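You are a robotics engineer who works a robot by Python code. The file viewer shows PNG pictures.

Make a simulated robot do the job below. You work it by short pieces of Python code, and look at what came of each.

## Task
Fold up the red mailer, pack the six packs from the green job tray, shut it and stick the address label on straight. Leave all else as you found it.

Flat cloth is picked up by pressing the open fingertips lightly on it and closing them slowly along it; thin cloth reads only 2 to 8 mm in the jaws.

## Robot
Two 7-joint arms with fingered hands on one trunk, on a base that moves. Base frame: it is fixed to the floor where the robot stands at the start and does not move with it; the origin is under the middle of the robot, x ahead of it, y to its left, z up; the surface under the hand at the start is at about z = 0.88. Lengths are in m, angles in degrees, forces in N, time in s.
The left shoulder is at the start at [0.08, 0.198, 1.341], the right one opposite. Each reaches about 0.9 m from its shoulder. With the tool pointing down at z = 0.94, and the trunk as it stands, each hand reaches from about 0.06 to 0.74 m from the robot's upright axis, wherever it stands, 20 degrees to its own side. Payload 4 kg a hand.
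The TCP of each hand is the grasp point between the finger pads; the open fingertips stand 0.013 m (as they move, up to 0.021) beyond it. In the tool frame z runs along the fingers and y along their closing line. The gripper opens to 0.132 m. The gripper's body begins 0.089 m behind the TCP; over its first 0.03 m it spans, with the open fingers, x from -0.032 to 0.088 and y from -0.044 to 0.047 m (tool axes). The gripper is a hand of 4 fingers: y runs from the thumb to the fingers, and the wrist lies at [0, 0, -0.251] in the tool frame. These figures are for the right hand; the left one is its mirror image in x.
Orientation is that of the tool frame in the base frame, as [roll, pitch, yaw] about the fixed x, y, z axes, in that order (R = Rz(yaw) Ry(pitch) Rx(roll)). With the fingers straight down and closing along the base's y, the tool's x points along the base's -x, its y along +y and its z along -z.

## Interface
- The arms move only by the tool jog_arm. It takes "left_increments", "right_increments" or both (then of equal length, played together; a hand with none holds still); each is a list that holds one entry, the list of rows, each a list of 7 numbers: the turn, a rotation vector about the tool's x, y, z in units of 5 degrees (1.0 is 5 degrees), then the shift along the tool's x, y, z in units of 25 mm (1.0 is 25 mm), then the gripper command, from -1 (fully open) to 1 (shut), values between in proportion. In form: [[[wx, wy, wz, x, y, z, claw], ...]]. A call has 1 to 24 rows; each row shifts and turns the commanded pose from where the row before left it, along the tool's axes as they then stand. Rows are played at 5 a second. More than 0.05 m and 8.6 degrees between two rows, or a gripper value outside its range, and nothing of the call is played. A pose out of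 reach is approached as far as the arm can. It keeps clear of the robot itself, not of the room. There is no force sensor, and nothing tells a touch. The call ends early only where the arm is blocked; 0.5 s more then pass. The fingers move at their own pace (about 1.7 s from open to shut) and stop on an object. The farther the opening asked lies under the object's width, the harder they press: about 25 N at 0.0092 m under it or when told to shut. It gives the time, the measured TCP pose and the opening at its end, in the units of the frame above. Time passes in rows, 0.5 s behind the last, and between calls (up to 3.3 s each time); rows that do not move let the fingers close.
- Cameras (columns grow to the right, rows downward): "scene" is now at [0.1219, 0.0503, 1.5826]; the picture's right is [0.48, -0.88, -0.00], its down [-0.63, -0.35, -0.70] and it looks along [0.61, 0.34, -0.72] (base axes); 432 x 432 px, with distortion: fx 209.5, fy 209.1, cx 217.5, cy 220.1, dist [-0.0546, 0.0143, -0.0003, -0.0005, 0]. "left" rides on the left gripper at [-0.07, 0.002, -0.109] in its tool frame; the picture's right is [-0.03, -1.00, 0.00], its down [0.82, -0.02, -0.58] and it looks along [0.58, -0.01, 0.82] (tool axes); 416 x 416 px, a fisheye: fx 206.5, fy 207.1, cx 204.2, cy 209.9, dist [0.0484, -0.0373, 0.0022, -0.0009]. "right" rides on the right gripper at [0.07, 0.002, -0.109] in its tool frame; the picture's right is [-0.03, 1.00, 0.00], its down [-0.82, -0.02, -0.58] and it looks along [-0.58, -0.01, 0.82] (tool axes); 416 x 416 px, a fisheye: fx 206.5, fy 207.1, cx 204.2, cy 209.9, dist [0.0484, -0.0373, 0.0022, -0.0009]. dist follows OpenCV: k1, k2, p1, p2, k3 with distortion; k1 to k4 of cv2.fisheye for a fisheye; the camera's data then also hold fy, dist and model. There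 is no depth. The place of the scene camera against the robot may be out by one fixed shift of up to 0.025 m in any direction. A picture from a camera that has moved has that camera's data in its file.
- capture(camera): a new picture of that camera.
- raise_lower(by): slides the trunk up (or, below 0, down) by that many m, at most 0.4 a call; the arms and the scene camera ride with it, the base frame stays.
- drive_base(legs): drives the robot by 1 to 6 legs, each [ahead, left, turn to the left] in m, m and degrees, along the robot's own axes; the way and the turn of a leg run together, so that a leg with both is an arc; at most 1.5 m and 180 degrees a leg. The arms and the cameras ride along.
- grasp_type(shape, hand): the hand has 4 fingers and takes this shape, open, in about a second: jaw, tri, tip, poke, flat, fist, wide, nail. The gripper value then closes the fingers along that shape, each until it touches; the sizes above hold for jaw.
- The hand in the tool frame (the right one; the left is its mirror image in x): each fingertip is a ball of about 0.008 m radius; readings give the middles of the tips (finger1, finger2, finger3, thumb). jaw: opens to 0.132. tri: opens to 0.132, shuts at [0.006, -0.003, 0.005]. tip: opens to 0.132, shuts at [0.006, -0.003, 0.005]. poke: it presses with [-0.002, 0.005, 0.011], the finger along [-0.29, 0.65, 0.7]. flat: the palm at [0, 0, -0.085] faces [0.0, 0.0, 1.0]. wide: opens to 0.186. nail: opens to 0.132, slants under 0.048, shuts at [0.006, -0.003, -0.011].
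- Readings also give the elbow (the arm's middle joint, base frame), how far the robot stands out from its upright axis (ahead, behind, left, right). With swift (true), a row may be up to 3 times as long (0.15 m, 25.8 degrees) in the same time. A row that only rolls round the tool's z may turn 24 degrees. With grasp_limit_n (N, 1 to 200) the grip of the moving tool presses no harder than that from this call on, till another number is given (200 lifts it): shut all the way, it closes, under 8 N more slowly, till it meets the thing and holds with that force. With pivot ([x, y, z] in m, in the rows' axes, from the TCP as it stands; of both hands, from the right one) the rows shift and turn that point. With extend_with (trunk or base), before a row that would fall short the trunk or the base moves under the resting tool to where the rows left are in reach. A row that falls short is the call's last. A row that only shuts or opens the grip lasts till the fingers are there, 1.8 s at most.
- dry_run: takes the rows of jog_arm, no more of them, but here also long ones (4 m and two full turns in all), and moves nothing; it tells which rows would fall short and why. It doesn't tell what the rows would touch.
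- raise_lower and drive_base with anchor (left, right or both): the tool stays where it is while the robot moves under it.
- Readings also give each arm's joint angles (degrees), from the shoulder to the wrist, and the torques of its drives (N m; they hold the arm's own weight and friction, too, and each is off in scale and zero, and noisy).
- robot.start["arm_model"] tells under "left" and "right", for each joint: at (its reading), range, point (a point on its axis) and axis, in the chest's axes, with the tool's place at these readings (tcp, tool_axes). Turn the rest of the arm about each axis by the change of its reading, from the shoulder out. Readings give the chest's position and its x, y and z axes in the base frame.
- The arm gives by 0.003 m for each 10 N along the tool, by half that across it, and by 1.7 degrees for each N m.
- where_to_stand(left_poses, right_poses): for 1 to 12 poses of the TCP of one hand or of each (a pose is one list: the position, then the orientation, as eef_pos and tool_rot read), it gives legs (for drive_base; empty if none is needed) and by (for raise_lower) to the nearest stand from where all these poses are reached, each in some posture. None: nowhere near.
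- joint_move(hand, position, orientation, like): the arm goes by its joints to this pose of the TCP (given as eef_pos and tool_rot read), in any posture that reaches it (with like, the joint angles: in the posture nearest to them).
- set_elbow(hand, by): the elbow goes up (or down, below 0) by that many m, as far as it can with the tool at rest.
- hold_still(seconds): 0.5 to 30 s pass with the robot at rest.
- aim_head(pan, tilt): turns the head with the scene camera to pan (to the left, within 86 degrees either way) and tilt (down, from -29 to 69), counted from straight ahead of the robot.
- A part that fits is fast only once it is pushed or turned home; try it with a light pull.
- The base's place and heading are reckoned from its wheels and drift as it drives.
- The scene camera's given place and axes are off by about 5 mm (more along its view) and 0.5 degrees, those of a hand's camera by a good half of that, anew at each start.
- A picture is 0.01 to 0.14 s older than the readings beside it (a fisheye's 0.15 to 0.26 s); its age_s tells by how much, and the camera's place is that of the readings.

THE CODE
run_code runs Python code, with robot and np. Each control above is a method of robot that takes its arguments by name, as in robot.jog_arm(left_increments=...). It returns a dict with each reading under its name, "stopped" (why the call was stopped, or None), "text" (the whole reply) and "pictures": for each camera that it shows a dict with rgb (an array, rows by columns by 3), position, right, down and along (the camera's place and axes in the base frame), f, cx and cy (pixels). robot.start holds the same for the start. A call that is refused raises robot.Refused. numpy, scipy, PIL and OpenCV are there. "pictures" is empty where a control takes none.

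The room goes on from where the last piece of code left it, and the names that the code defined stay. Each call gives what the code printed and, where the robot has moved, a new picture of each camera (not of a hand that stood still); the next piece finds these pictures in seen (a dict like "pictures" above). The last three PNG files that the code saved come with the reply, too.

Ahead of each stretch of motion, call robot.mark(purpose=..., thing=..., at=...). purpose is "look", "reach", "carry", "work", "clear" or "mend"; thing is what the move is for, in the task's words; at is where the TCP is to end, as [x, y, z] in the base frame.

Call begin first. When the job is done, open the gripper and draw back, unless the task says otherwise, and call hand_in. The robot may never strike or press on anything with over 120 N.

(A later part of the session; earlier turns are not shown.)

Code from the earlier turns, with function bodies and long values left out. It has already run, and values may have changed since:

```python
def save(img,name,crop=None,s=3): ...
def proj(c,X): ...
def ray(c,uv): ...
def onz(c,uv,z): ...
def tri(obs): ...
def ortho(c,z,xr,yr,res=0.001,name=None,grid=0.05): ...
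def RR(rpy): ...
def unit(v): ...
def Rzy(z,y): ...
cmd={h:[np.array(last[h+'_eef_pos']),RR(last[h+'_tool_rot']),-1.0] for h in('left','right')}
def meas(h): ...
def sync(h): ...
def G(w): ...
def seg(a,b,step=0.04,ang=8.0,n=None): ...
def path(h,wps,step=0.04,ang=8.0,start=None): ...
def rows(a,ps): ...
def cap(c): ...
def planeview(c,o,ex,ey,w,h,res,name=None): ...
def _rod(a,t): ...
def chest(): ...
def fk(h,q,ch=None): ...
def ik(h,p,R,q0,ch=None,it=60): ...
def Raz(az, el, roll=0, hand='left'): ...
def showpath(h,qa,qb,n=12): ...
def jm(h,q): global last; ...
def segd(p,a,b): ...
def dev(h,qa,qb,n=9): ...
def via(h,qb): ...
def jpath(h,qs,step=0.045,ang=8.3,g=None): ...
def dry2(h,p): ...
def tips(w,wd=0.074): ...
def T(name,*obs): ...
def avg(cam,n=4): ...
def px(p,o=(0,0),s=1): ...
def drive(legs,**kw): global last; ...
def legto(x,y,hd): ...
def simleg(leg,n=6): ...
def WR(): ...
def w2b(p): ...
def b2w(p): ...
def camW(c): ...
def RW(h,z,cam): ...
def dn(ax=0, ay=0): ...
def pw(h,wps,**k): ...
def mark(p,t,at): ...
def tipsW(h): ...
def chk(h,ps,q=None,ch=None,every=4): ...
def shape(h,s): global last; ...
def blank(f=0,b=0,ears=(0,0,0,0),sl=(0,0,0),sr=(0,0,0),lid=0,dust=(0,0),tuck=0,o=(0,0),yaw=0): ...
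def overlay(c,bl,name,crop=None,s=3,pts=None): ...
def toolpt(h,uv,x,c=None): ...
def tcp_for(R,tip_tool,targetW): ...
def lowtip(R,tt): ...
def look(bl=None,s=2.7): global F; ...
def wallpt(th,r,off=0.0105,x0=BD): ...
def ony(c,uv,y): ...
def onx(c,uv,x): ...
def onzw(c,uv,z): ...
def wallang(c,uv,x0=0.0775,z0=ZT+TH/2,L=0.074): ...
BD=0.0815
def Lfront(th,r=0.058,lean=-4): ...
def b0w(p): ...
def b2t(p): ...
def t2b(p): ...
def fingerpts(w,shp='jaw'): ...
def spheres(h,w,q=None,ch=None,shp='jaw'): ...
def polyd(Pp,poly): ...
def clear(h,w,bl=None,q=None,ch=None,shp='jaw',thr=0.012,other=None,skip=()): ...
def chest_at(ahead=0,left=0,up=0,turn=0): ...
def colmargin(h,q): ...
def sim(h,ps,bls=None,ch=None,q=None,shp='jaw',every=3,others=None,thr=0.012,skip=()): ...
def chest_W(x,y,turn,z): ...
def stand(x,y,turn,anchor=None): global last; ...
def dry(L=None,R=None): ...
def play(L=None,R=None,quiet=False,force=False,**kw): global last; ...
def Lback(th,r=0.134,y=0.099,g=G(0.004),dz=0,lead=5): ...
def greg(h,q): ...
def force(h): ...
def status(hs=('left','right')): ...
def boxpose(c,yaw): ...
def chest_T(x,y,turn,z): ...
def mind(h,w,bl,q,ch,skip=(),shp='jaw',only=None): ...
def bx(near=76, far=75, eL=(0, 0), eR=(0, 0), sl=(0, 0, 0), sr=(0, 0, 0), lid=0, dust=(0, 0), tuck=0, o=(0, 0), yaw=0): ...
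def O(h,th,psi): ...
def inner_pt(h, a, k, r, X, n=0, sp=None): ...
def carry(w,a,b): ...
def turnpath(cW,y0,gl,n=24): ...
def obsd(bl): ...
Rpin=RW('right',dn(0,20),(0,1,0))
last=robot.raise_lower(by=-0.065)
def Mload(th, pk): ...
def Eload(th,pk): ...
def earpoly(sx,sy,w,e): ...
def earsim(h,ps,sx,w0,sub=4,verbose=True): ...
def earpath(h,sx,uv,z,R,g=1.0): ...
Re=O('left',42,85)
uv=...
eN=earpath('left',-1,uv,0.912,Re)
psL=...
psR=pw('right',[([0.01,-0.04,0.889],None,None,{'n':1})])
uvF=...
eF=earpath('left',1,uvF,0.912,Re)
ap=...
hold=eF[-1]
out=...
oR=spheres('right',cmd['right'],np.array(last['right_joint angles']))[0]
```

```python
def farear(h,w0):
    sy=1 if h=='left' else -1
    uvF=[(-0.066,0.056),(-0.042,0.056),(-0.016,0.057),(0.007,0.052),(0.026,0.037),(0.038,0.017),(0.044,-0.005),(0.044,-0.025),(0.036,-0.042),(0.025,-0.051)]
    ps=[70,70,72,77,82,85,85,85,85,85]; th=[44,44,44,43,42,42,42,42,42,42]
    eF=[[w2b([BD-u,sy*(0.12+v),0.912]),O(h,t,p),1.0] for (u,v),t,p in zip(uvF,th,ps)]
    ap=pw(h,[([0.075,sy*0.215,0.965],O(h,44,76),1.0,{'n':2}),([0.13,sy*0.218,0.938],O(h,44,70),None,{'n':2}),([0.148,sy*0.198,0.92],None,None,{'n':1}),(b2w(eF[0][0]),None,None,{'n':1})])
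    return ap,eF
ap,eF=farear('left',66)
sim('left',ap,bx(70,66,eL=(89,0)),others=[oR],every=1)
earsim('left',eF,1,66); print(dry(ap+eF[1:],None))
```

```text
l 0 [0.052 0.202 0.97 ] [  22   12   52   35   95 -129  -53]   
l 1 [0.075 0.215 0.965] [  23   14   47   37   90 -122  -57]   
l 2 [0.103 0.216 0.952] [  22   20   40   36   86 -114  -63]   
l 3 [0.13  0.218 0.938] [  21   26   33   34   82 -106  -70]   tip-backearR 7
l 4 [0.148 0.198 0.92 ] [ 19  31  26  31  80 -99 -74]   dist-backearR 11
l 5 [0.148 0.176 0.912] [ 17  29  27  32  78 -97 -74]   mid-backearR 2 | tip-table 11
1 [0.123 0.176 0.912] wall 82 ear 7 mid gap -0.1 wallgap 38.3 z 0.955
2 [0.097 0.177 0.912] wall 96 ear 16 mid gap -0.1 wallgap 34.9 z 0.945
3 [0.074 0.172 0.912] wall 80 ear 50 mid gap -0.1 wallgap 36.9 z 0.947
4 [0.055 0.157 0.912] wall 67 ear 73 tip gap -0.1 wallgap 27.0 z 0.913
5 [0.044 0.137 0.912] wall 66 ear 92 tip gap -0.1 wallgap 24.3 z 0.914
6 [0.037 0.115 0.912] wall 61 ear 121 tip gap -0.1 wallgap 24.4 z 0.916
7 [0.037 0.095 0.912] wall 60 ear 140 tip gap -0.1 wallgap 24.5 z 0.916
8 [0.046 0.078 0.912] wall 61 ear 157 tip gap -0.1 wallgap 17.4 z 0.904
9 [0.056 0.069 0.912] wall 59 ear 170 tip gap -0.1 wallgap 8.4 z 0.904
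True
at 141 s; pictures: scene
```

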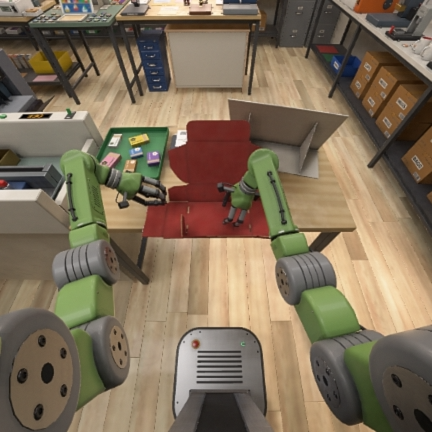

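```python
hold=eF[-1]
out=pw('left',[([0.043,0.072,0.94],None,None,{'n':1}),([0.025,0.10,0.988],None,None,{'n':2}),([-0.03,0.20,0.985],O('left',35,70),None,{'step':0.04})],start=hold)
mark('work','red mailer',b2w(eF[-1][0]))
play(L=ap+eF[1:]+[hold]+out)
look(bx(70,64,eL=(88,88)))
```

```text
left W [-0.0301  0.2002  0.981 ] err [-0.1  0.2 -4. ] rot [-0.   0.  -0.2] w 0.0004 q [  31  -19   66   57  105 -129  -50] pushes [ 0.4 -0.6 -0.4]
t 146.1 chestW [-0.536 -0.005  1.332] stopped None
at 146 s; pictures: scene, left, a.png, b.png, c.png
```

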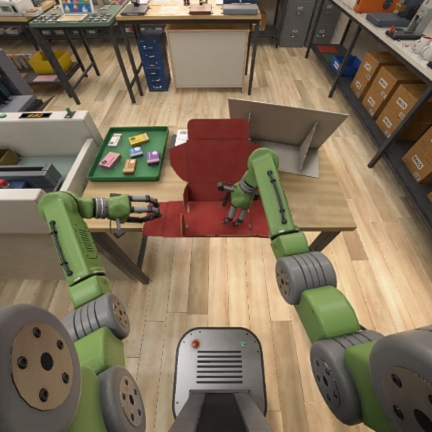

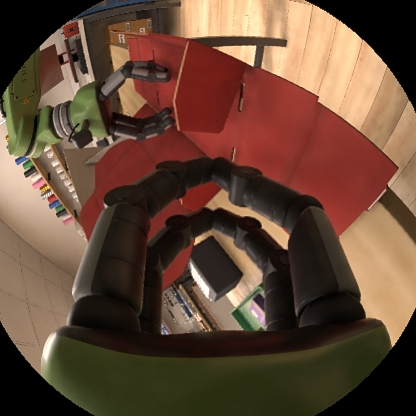

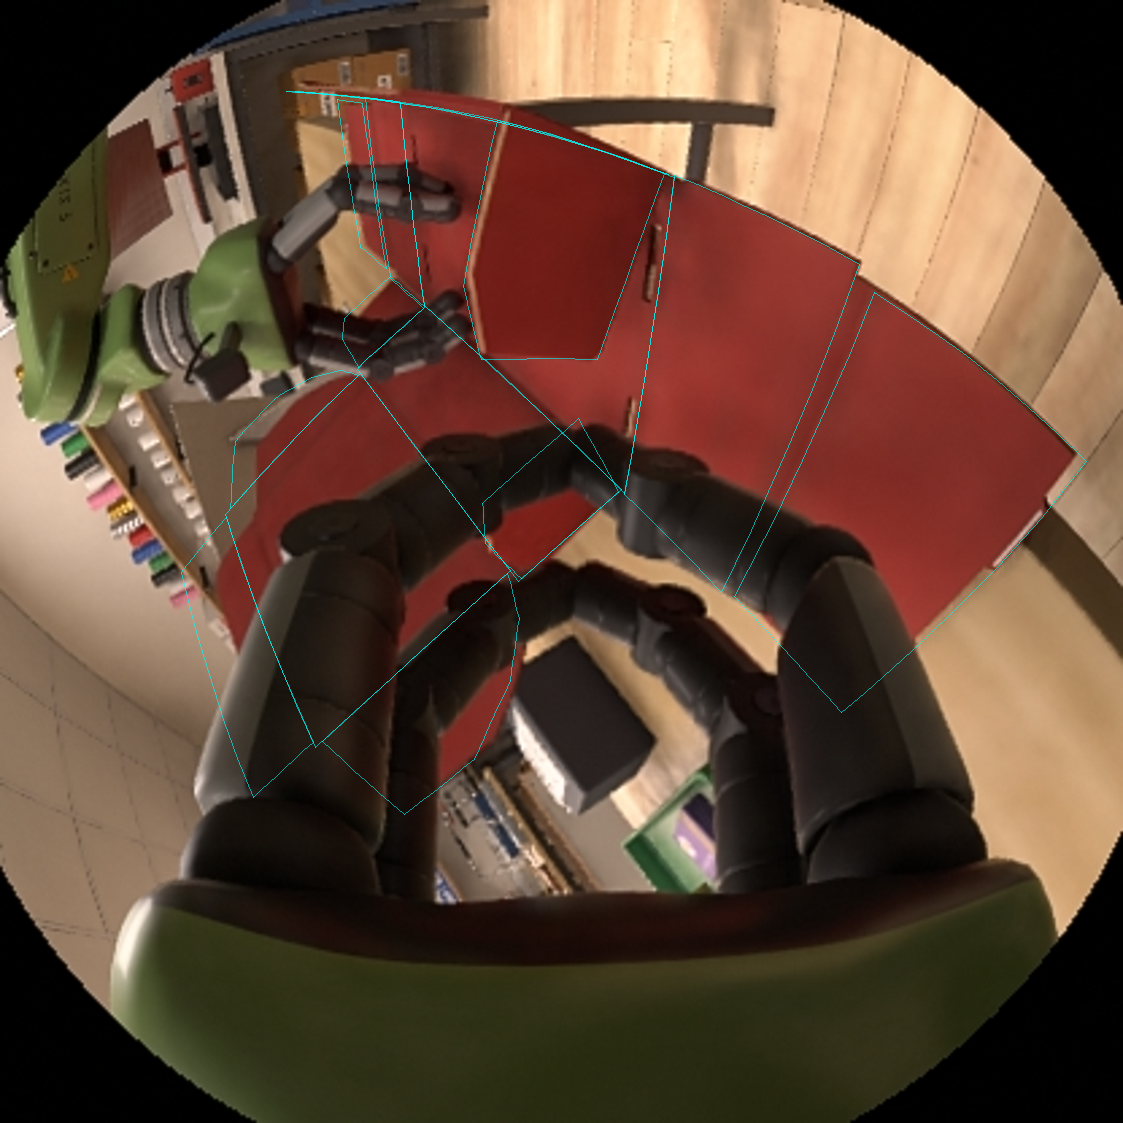

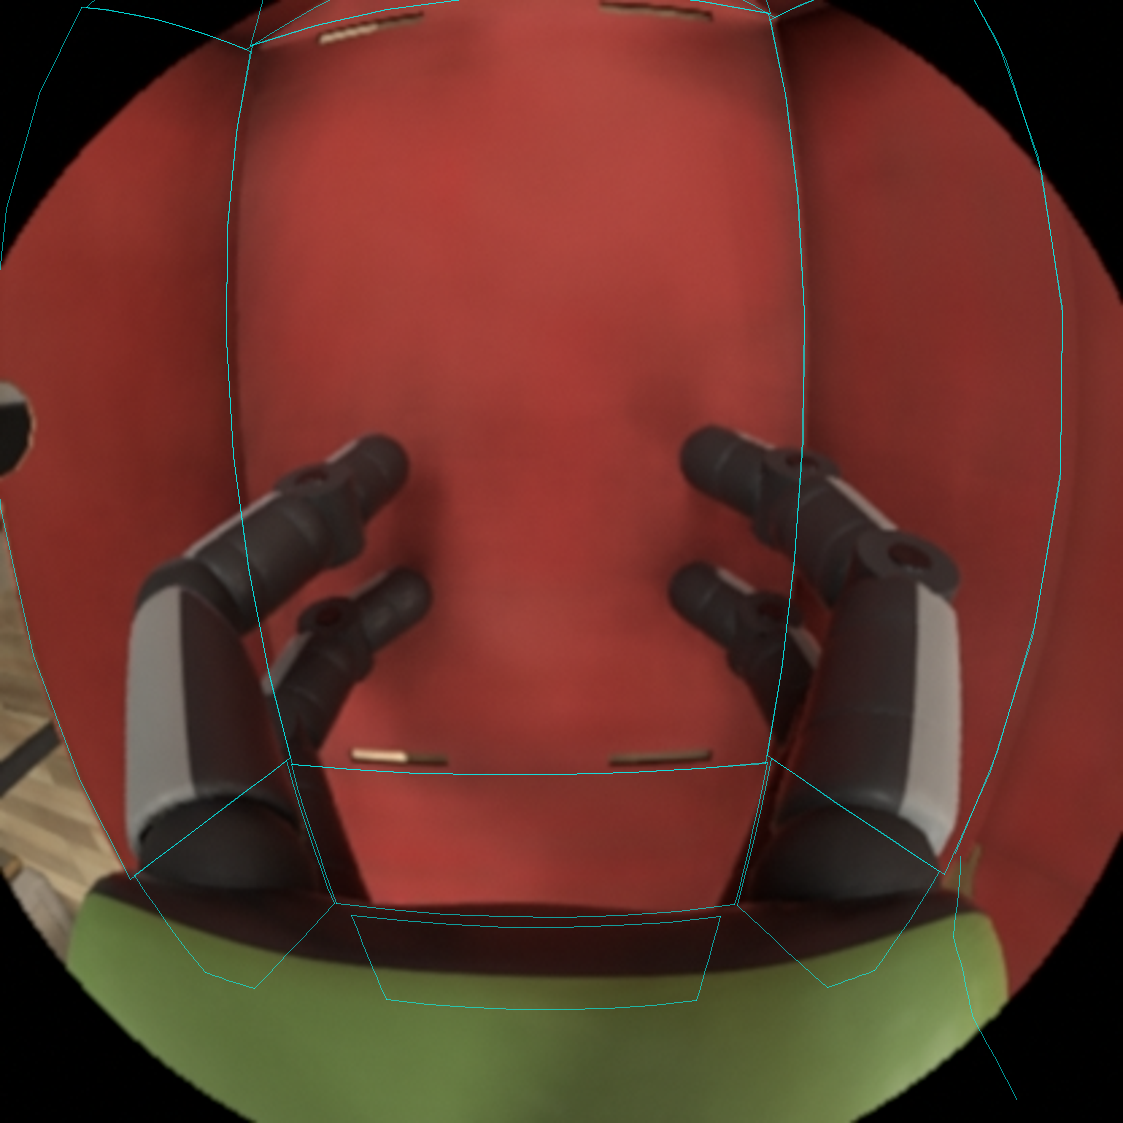

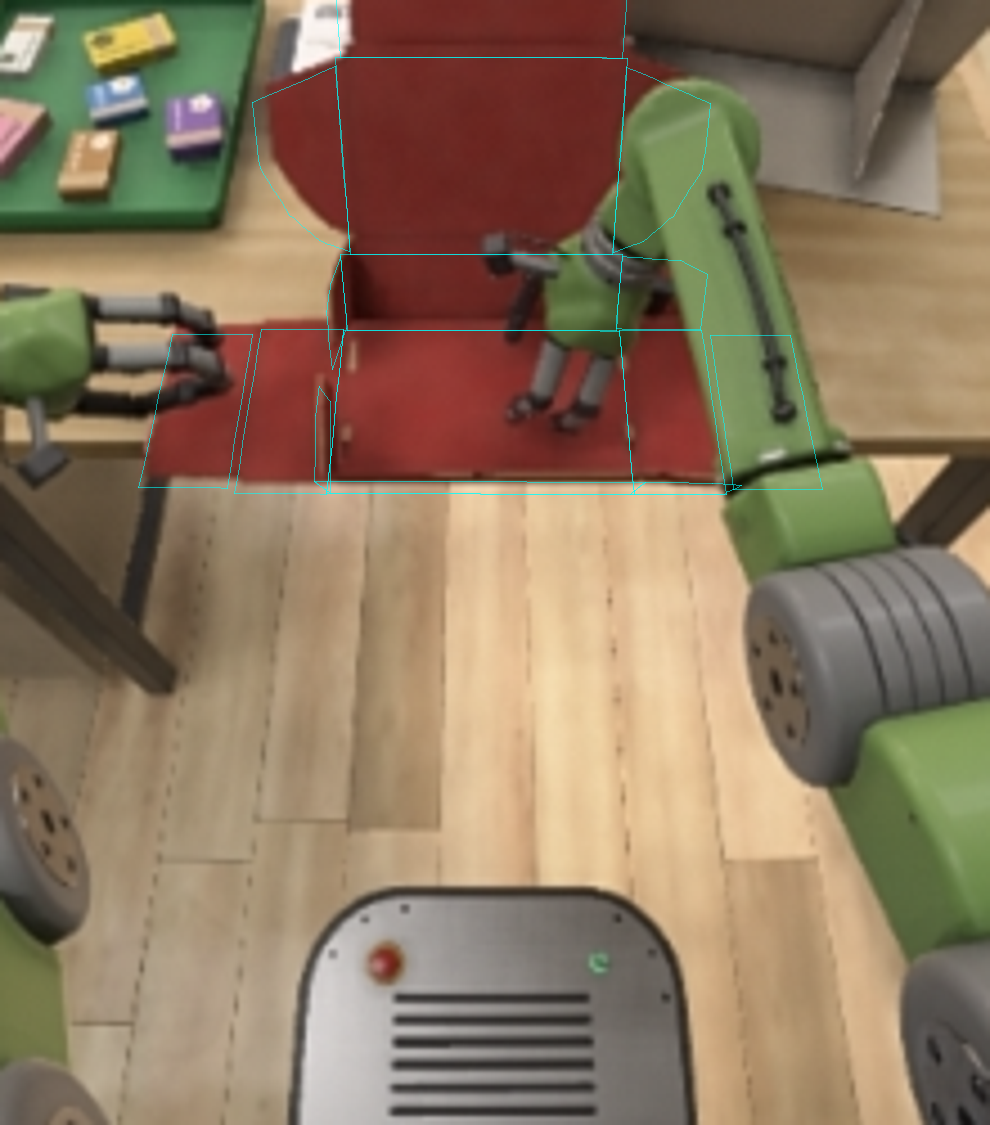

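```python
def sidebl(h,a,k,**kw):
    return bx(**{**dict(near=69,far=64),**kw,**{('sl' if h=='left' else 'sr'):(a,k/2,k/2)}})
def pinchpose(h,a,k,g=1.0,r=0.043,X=-0.067,psi=12,bias=0.0):
    s=1 if h=='left' else -1
    p=inner_pt(h,a,k,r,X)-bias*np.array([0,s*np.cos(np.radians(a)),np.sin(np.radians(a))])
    return [w2b(p),O(h,a+k,psi),g]
def interp_ak(way,d=7.5):
    out=[]
    for (a0,k0),(a1,k1) in zip(way[:-1],way[1:]):
        n=int(np.ceil(max(abs(a1+k1-a0-k0),abs(a1-a0))/d))
        out+=[(a0+(a1-a0)*i/n,k0+(k1-k0)*i/n) for i in range(1,n+1)]
    return out
h='left'
p0=pinchpose(h,0,0); zt=(WR().inv()*p0[1]).apply([0,0,1])
ap=pw(h,[([-0.10,0.25,0.95],O(h,16,38),G(0.035)),(b2w(p0[0])-0.045*zt+[0,0,0.003],p0[1],None)])
Q=sim(h,ap,sidebl(h,0,0,eL=(88,88)),every=2)
way=[(0,0),(4,30),(10,60),(14,100),(35,85),(60,64),(80,48),(94,38)]
aks=interp_ak(way); print(len(aks))
rl=[pinchpose(h,a,k) for a,k in aks]
Q=sim(h,[p0]+rl,[sidebl(h,a,k,eL=(88,88)) for a,k in [(0,0)]+aks],q=Q[-1],skip=('innerL','innerR'),others=[oR],every=2)
```

```text
l 0 [-0.044  0.21   0.978] [  35  -25   64   62  106 -123  -54]   
l 2 [-0.072  0.23   0.964] [  44  -35   60   69  109 -114  -64]   
l 3 [-0.086  0.24   0.957] [  48  -39   58   71  111 -110  -68]  COLUMN 0.008 
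l 4 [-0.1   0.25  0.95] [  52  -42   55   72  114 -107  -73]  COLUMN -0.002 
l 5 [-0.103  0.252  0.933] [  53  -44   52   72  115 -100  -78]  COLUMN -0.004 
l 6 [-0.106  0.253  0.916] [ 53 -46  49  72 116 -92 -84]  COLUMN -0.006 
l 7 [-0.108  0.255  0.899] [ 52 -47  45  71 119 -84 -90]  COLUMN -0.009 
l 8 [-0.111  0.256  0.883] [ 49 -47  42  69 125 -76 -98]  COLUMN -0.006 
28
l 0 [-0.067  0.247  0.88 ] [  37  -42   41   67  127  -62 -105]  COLUMN 0.006 
l 1 [-0.067  0.247  0.886] [  37  -44   42   69  123  -60 -109]  COLUMN 0.001 
l 2 [-0.067  0.246  0.893] [  36  -46   43   72  120  -58 -113]  COLUMN 0.000 
l 3 [-0.067  0.244  0.899] [  35  -48   44   75  117  -56 -117]  COLUMN 0.000 
l 4 [-0.067  0.242  0.905] [  34  -50   45   77  113  -53 -122]  COLUMN 0.000 
l 5 [-0.067  0.239  0.911] [  32  -51   46   80  110  -49 -126]  COLUMN 0.000 
l 6 [-0.067  0.235  0.917] [  30  -53   46   83  106  -45 -131]  COLUMN 0.000 
l 7 [-0.067  0.231  0.923] [  27  -55   46   86  103  -41 -137]  COLUMN 0.000 
l 8 [-0.067  0.227  0.929] [  24  -56   47   88   99  -35 -142]  COLUMN 0.000 
l 9 [-0.067  0.221  0.933] [  21  -58   47   90   95  -30 -147]  COLUMN 0.000 
l 10 [-0.067  0.216  0.937] [  16  -59   47   92   90  -24 -151]  COLUMN 0.000 
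l 11 [-0.067  0.21   0.94 ] [  12  -60   48   93   84  -17 -155]  COLUMN 0.000 
l 12 [-0.067  0.204  0.942] [   7  -62   50   92   77  -10 -159]  COLUMN 0.003 
l 14 [-0.067  0.192  0.944] [  -2  -66   57   87   71    4 -172]   
l 15 [-0.067  0.186  0.944] [  -5  -66   57   85   62    9 -172] SHORT 0.003 1.9  
l 16 [-0.067  0.18   0.943] [  -7  -66   58   82   54   13 -172] SHORT 0.005 3.2  mid-front 5 | mid-frontearR 6
l 17 [-0.067  0.176  0.951] [  -7  -66   58   84   52   13 -172] SHORT 0.007 4.4  mid-front 4 | mid-frontearR 6
l 18 [-0.067  0.17   0.959] [  -7  -66   57   85   50   12 -172] SHORT 0.009 5.6  mid-front 7 | mid-frontearR 8
l 19 [-0.067  0.164  0.966] [  -8  -66   57   86   48   12 -172] SHORT 0.011 6.9  mid-front 8 | mid-frontearR 8
l 20 [-0.067  0.158  0.972] [  -8  -66   57   86   47   12 -172] SHORT 0.013 7.9  mid-front 3 | mid-frontearR 3
l 21 [-0.067  0.151  0.978] [  -9  -66   57   87   46   12 -172] SHORT 0.015 9.0  mid-front -1 | mid-frontearR 0
l 22 [-0.067  0.144  0.982] [ -10  -66   57   87   45   13 -172] SHORT 0.016 10.1  mid-front -3 | mid-frontearR -1
l 23 [-0.067  0.136  0.986] [ -11  -66   57   87   44   13 -172] SHORT 0.018 11.1  mid-front 1 | dist-frontearR 0
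l 24 [-0.067  0.127  0.99 ] [ -12  -66   57   87   43   14 -172] SHORT 0.020 12.3  mid-front 4 | dist-frontearR 2
l 25 [-0.067  0.117  0.992] [ -13  -66   58   86   41   15 -172] SHORT 0.022 13.5  mid-front 5 | tip-frontearR 3
l 26 [-0.067  0.108  0.993] [ -15  -66   59   84   40   16 -172] SHORT 0.024 14.7  mid-front 6 | tip-frontearR 7
l 27 [-0.067  0.097  0.993] [ -16  -66   60   82   37   17 -172] SHORT 0.026 16.0  mid-front 5
l 28 [-0.067  0.086  0.992] [ -17  -66   62   80   35   18 -172] SHORT 0.029 17.3  mid-front 4
at 146 s; pictures: none, as the robot has not moved
```

```python
for psi in (45,55):
    print('PSI',psi)
    pk=dict(r=0.046,X=-0.056,psi=psi)
    p0=pinchpose(h,10,0,**pk); zt=(WR().inv()*p0[1]).apply([0,0,1])
    ap=pw(h,[([-0.085,0.275,0.93],O(h,18,psi+8),G(0.035)),([-0.095,0.275,0.89],O(h,10,psi),None),(b2w(p0[0]),None,None)])
    Q=sim(h,ap,None,every=2)
    way=[(10,0),(8,35),(10,65),(14,98),(35,85),(60,64),(80,48),(94,38)]
    aks=interp_ak(way); print(len(aks))
    rl=[pinchpose(h,a,k,**pk) for a,k in aks]
    Q=sim(h,[p0]+rl,[sidebl(h,a,k,eL=(88,88)) for a,k in [(10,0)]+aks],q=Q[-1],skip=('innerL','innerR'),others=[oR],every=3,thr=0.008)
```

```text
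PSI 45
l 0 [-0.048  0.225  0.967] [  37  -22   62   57  109 -126  -55]   
l 2 [-0.085  0.275  0.93 ] [  51  -23   55   53  119 -126  -65]   
l 4 [-0.095  0.275  0.89 ] [  54  -23   47   49  121 -119  -74]   
l 6 [-0.056  0.248  0.902] [  46  -23   48   52  117 -108  -76]   tip-table -4
27
l 0 [-0.056  0.248  0.902] [  46  -23   48   52  117 -108  -76]   dist-table 7
l 3 [-0.056  0.243  0.916] [  43  -34   55   67  100 -100  -81]   
l 5 [-0.056  0.236  0.924] [ 38 -40  58  77  87 -94 -83]  COLUMN 0.012 
l 6 [-0.056  0.232  0.929] [ 35 -43  59  81  80 -91 -84]  COLUMN 0.005 
l 7 [-0.056  0.228  0.933] [ 31 -45  60  86  73 -87 -84]  COLUMN 0.000 
l 8 [-0.056  0.223  0.936] [ 27 -48  60  90  65 -84 -84]  COLUMN 0.000 
l 9 [-0.056  0.218  0.939] [ 22 -50  60  93  56 -80 -83]  COLUMN 0.000 
l 10 [-0.056  0.213  0.942] [ 17 -51  60  96  46 -77 -81]  COLUMN 0.000 
l 11 [-0.056  0.207  0.944] [ 10 -52  60  98  35 -74 -77]  COLUMN 0.000 
l 12 [-0.056  0.2    0.946] [  2 -53  60 100  22 -73 -72]   
l 15 [-0.056  0.181  0.946] [-19 -50  59  96  -9 -80 -56]   mid-frontearR 7
l 16 [-0.056  0.176  0.954] [-22 -49  59  96 -11 -83 -54]   mid-front 6 | mid-frontearR 5
l 17 [-0.056  0.169  0.962] [-25 -48  60  95 -13 -86 -52]   mid-front 6 | mid-frontearR 5
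l 18 [-0.056  0.162  0.969] [-28 -47  61  94 -15 -90 -50]   mid-frontearR 4
l 19 [-0.056  0.156  0.975] [-29 -46  61  93 -15 -92 -49]   mid-frontearR 6
l 20 [-0.056  0.149  0.98 ] [-31 -45  62  93 -16 -95 -47]   dist-frontearR 6
l 21 [-0.056  0.142  0.985] [-33 -45  63  92 -16 -97 -46]   dist-frontearR 7
l 22 [-0.056  0.134  0.989] [-35 -43  63  90 -17 -99 -45]   dist-frontearR 7
l 23 [-0.056  0.125  0.992] [ -37  -42   63   89  -17 -102  -43]   tip-frontearR 6
l 24 [-0.056  0.116  0.994] [ -39  -40   63   87  -18 -104  -42]   tip-frontearR 8
l 27 [-0.056  0.084  0.994] [ -45  -34   63   80  -21 -110  -38]   
PSI 55
l 0 [-0.048  0.225  0.967] [  37  -19   63   53  111 -131  -53]   
l 2 [-0.085  0.275  0.93 ] [  49  -15   56   42  123 -138  -58]   
l 4 [-0.095  0.275  0.89 ] [  53  -14   47   40  124 -131  -68]   
l 6 [-0.056  0.248  0.902] [  45  -14   47   43  120 -120  -71]   tip-table -5
27
l 0 [-0.056  0.248  0.902] [  45  -14   47   43  120 -120  -71]   dist-table 5
l 3 [-0.056  0.243  0.916] [  42  -26   56   60  103 -113  -72]   
l 6 [-0.056  0.232  0.929] [  34  -36   61   76   83 -105  -74]   
l 8 [-0.056  0.223  0.936] [  26  -41   63   85   68 -100  -73]  COLUMN 0.009 
l 9 [-0.056  0.218  0.939] [ 22 -43  63  89  59 -98 -72]  COLUMN 0.003 
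l 10 [-0.056  0.213  0.942] [ 16 -44  63  92  51 -96 -70]  COLUMN 0.000 
l 11 [-0.056  0.207  0.944] [  9 -45  62  95  40 -94 -68]  COLUMN 0.000 
l 12 [-0.056  0.2    0.946] [  2 -45  62  96  30 -94 -64]   
l 15 [-0.056  0.181  0.946] [-19 -42  60  93   2 -99 -52]   mid-frontearR 6
l 16 [-0.056  0.176  0.954] [ -21  -41   61   92    0 -102  -50]   mid-frontearR 6
l 17 [-0.056  0.169  0.962] [ -24  -40   62   91   -2 -105  -48]   mid-frontearR 6
l 18 [-0.056  0.162  0.969] [ -27  -39   62   89   -4 -108  -46]   mid-frontearR 7
l 19 [-0.056  0.156  0.975] [ -29  -38   63   88   -5 -110  -45]   mid-frontearR 8
l 20 [-0.056  0.149  0.98 ] [ -30  -37   63   87   -5 -112  -43]   dist-frontearR 8
l 21 [-0.056  0.142  0.985] [ -32  -36   64   86   -5 -114  -42]   
l 24 [-0.056  0.116  0.994] [ -37  -32   64   81   -7 -120  -37]   
l 27 [-0.056  0.084  0.994] [ -43  -26   63   74   -9 -125  -32]
at 146 s; pictures: none, as the robot has not moved
```

```python
chC=chest_W(-0.607,0.0,0,1.332)
qL=np.array(last['left_joint angles'])
st=[cmd['left'][0]+WR().apply([-0.071,0.005,0]),cmd['left'][1],1.0]
for psi in (45,):
    pk=dict(r=0.046,X=-0.056,psi=psi)
    p0=pinchpose(h,10,0,**pk)
    ap=pw(h,[([-0.10,0.275,0.93],O(h,18,psi+8),G(0.035)),([-0.095,0.275,0.89],O(h,10,psi),None),(b2w(p0[0]),None,None)],start=st)
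    Q=sim(h,ap,None,every=3,ch=chC)
    rl=[pinchpose(h,a,k,**pk) for a,k in aks]
    qr=ik('right',cmd['right'][0],cmd['right'][1],last['right_joint angles'],chC); print(qr)
    oR2=spheres('right',cmd['right'],qr[0],chC)[0]
    Q=sim(h,[p0]+rl,None,q=Q[-1],others=[oR2],every=3,thr=0.03,ch=chC,skip=('table',))
```

```text
l 0 [-0.101  0.228  0.967] [  36  -18   61   56  107 -123  -56]   
l 3 [-0.098  0.275  0.91 ] [  45  -13   46   47  115 -110  -74]   
l 6 [-0.056  0.248  0.902] [ 37 -11  41  45 114 -97 -81]   tip-table -4
(array([  -7.66638892,   25.28002836,   38.08092024,   30.92053316,
         56.24619501, -111.80119639,   44.93058668]), np.float64(2.9783616721745652e-05), np.float64(0.004740715716801673))
l 0 [-0.056  0.248  0.902] [ 37 -11  41  45 114 -97 -81]   
l 3 [-0.056  0.243  0.916] [ 34 -21  51  59  96 -90 -81]   
l 6 [-0.056  0.232  0.929] [ 27 -30  57  71  75 -83 -81]   
l 9 [-0.056  0.218  0.939] [ 16 -36  60  81  51 -78 -78]   
l 10 [-0.056  0.213  0.942] [ 12 -37  61  83  43 -76 -76]  COLUMN 0.008 
l 11 [-0.056  0.207  0.944] [  6 -38  61  84  32 -75 -73]  COLUMN 0.010 
l 12 [-0.056  0.2    0.946] [  1 -38  61  85  22 -75 -70]   
l 15 [-0.056  0.181  0.946] [-16 -35  59  83  -6 -79 -60]   
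l 18 [-0.056  0.162  0.969] [-23 -32  60  81 -13 -87 -55]   
l 21 [-0.056  0.142  0.985] [-27 -30  61  79 -15 -92 -52]   
l 24 [-0.056  0.116  0.994] [-32 -26  61  75 -18 -97 -49]   
l 27 [-0.056  0.084  0.994] [ -38  -21   59   69  -22 -102  -45]   wrist-OTHER 20
at 146 s; pictures: none, as the robot has not moved
```

```python
h='left'; pk=dict(r=0.046,X=-0.056,psi=45)
mark('reach','red mailer',[-0.10,0.284,0.882])
stand(-0.62,0.0,0.0,anchor='right')
sync('right'); pr=b2w(cmd['right'][0]); print(pr)
psR=pw('right',[([pr[0],pr[1],0.889],None,None,{'n':2})])
ap=pw(h,[([-0.118,0.285,0.93],O(h,15,52),G(0.032)),([-0.112,0.294,0.895],O(h,4,45),None),([-0.10,0.284,0.882],O(h,2,45),None,{'n':1})])
sim(h,ap,sidebl(h,0,0,eL=(88,88)),every=3)
play(L=ap,R=psR)
look(sidebl(h,0,0,eL=(88,88)))
```

```text
[-0.084  0.008  0.15 ] head pan, tilt: [0.1, 58.0]
left W [-0.1161  0.211   0.9817] err [0. 0. 0.] rot [0. 0. 0.] w 0.0004 q [  31  -19   66   56  105 -129  -50] pushes [-0.4  0.6  0.5]
right W [ 0.0095 -0.0391  0.9049] err [-0.5  0.9 15.9] rot [-0.6 -0.4 -0.2] w 0.0598 q [  -7   29   38   29   56 -112   45] pushes [  3.7   1.9 -26.1]
t 149.0 chestW [-0.622  0.004  1.332] stopped None
[ 0.00953838 -0.0391129   0.9049    ]
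l 0 [-0.117  0.23   0.969] [  35  -18   61   55  107 -125  -55]   
l 3 [-0.118  0.285  0.93 ] [  45  -13   49   47  116 -117  -69]   
l 6 [-0.1    0.284  0.882] [  44   -4   35   35  123 -108  -80]   
left W [-0.0992  0.2849  0.8822] err [0.8 0.9 0.2] rot [-0.1 -0.1  0.3] w 0.0317 q [  44   -4   35   36  123 -108  -80] pushes [-0.  -0.7  0.2]
right W [ 0.0133 -0.0407  0.9045] err [ 3.7 -1.5 15.5] rot [-0.8  0.2 -0. ] w 0.0602 q [  -7   30   36   27   55 -112   45] pushes [  8.1   2.1 -28.8]
t 151.0 chestW [-0.623  0.005  1.332] stopped None
at 151 s; pictures: scene, right, left, a.png, b.png, c.png
```

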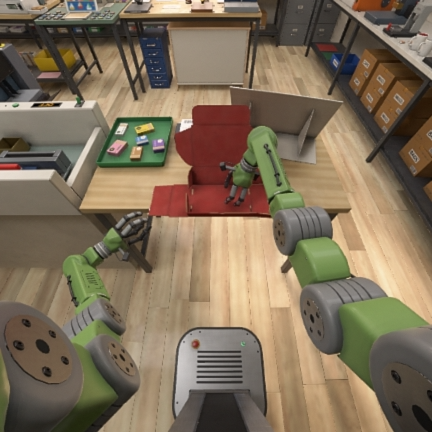

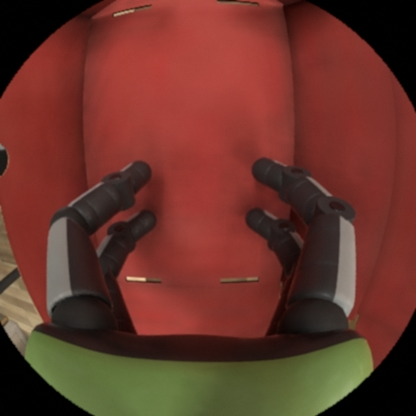

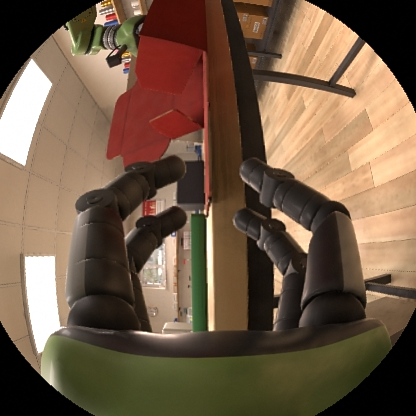

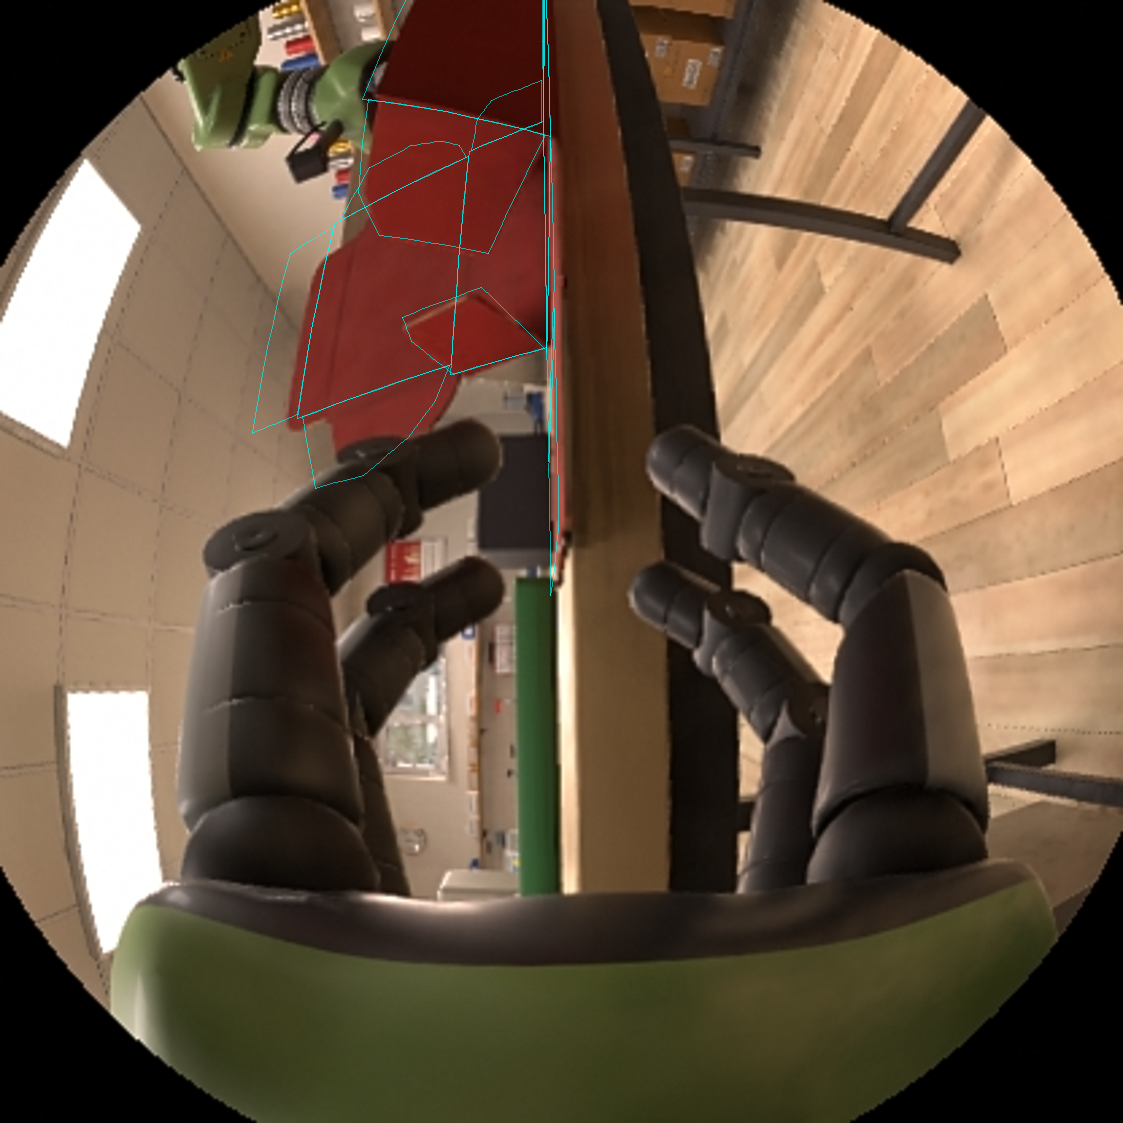

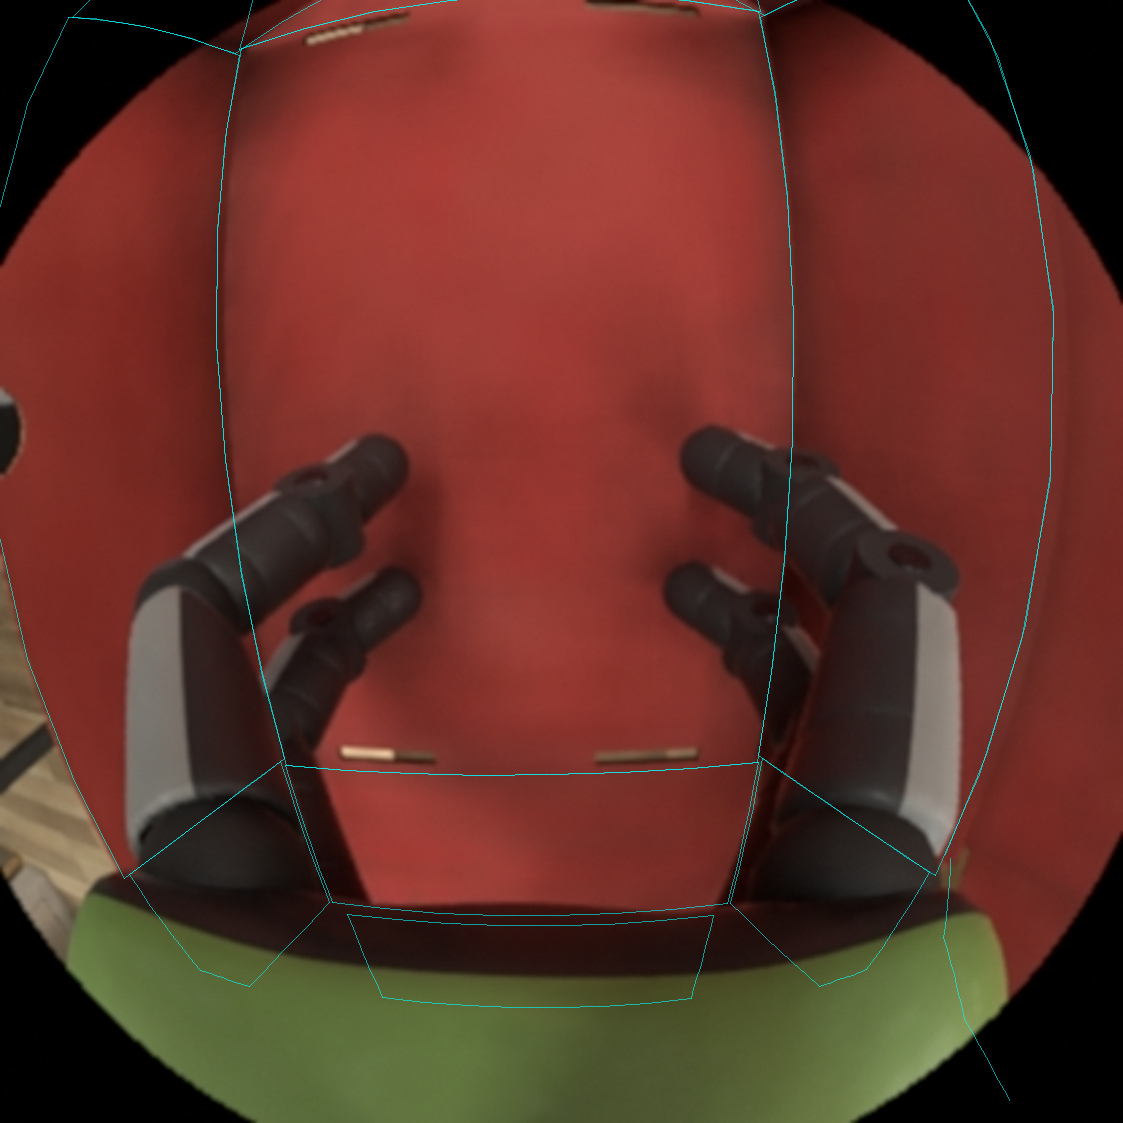

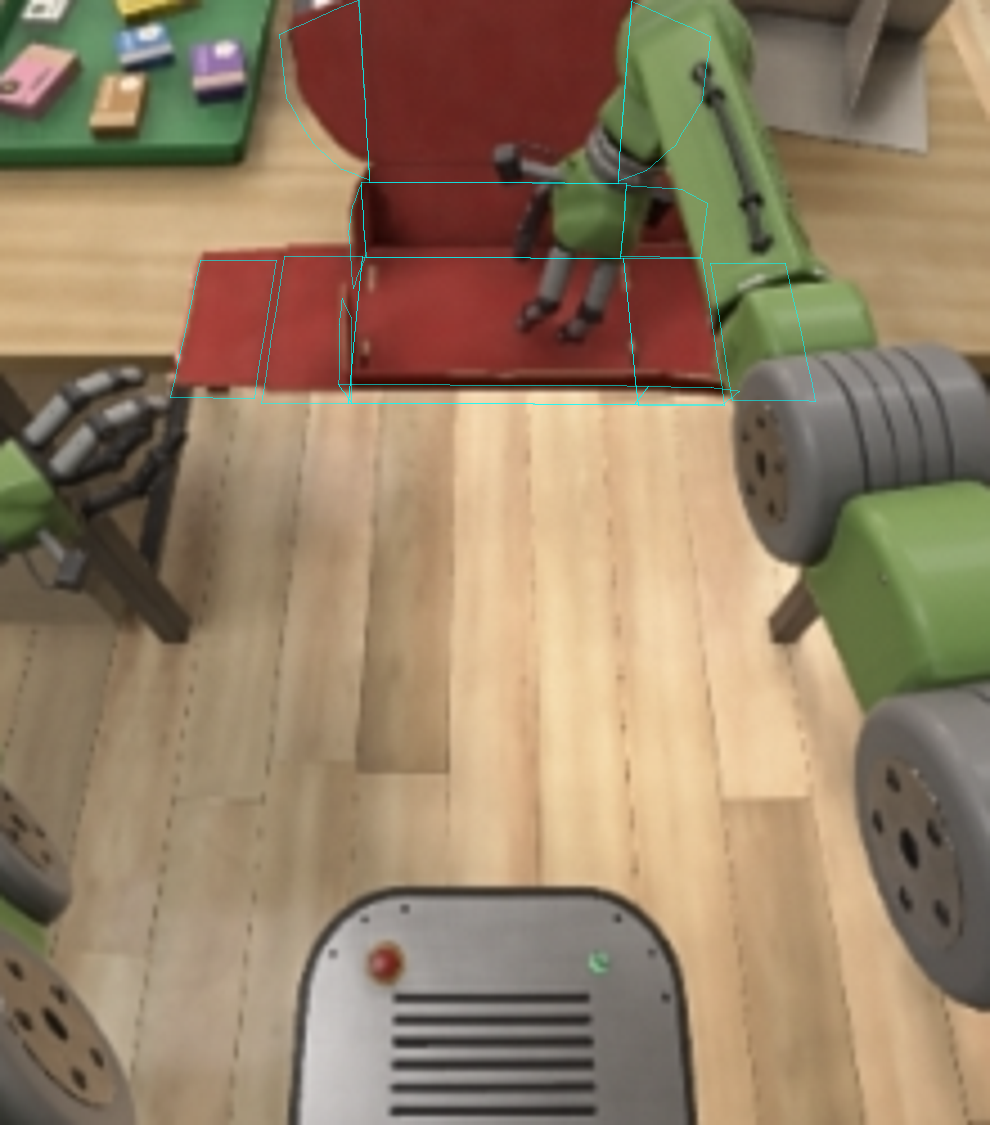

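```python
p14=pinchpose(h,14,0,**pk)
sc=pw(h,[([-0.085,0.269,0.881],None,None,{'n':1}),([-0.073,0.256,0.882],None,None,{'n':1}),([-0.073,0.254,0.903],O(h,8,45),None,{'n':2}),([-0.069,0.251,0.914],O(h,12,45),G(0.026),{'n':1}),([-0.056,0.247,0.915],O(h,14,45),G(0.022),{'n':2}),(b2w(p14[0]),None,G(0.008),{'n':1}),(None,None,1.0,{'n':1})])
sim(h,sc,None,every=1,thr=0.008)
mark('work','red mailer',b2w(p14[0]))
play(L=sc)
look(sidebl(h,14,0,eL=(88,88)))
```

```text
l 0 [-0.085  0.269  0.881] [  41   -3   34   36  123 -104  -82]   
l 1 [-0.073  0.256  0.882] [  38   -3   34   36  122 -100  -83]   
l 2 [-0.073  0.255  0.893] [ 38  -7  38  40 119 -99 -82]   
l 3 [-0.073  0.254  0.903] [ 38 -10  41  43 116 -98 -81]   
l 4 [-0.069  0.251  0.914] [ 37 -13  45  47 112 -96 -80]   
l 5 [-0.062  0.249  0.915] [ 36 -12  45  47 111 -94 -80]   
l 6 [-0.056  0.247  0.915] [ 35 -12  45  47 110 -93 -81]   
l 7 [-0.056  0.246  0.91 ] [ 35 -11  44  47 110 -93 -81]   
l 8 [-0.056  0.246  0.91 ] [ 35 -11  44  47 110 -93 -81]   
left W [-0.0558  0.2451  0.9112] err [ 0.2 -1.1  0.9] rot [-0.  -0.2 -0. ] w 0.0146 q [ 35 -12  43  48 110 -93 -81] pushes [-1.9 -0.6  1.5]
t 153.6 chestW [-0.622  0.005  1.332] stopped None
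at 154 s; pictures: scene, left, a.png, b.png, c.png
```

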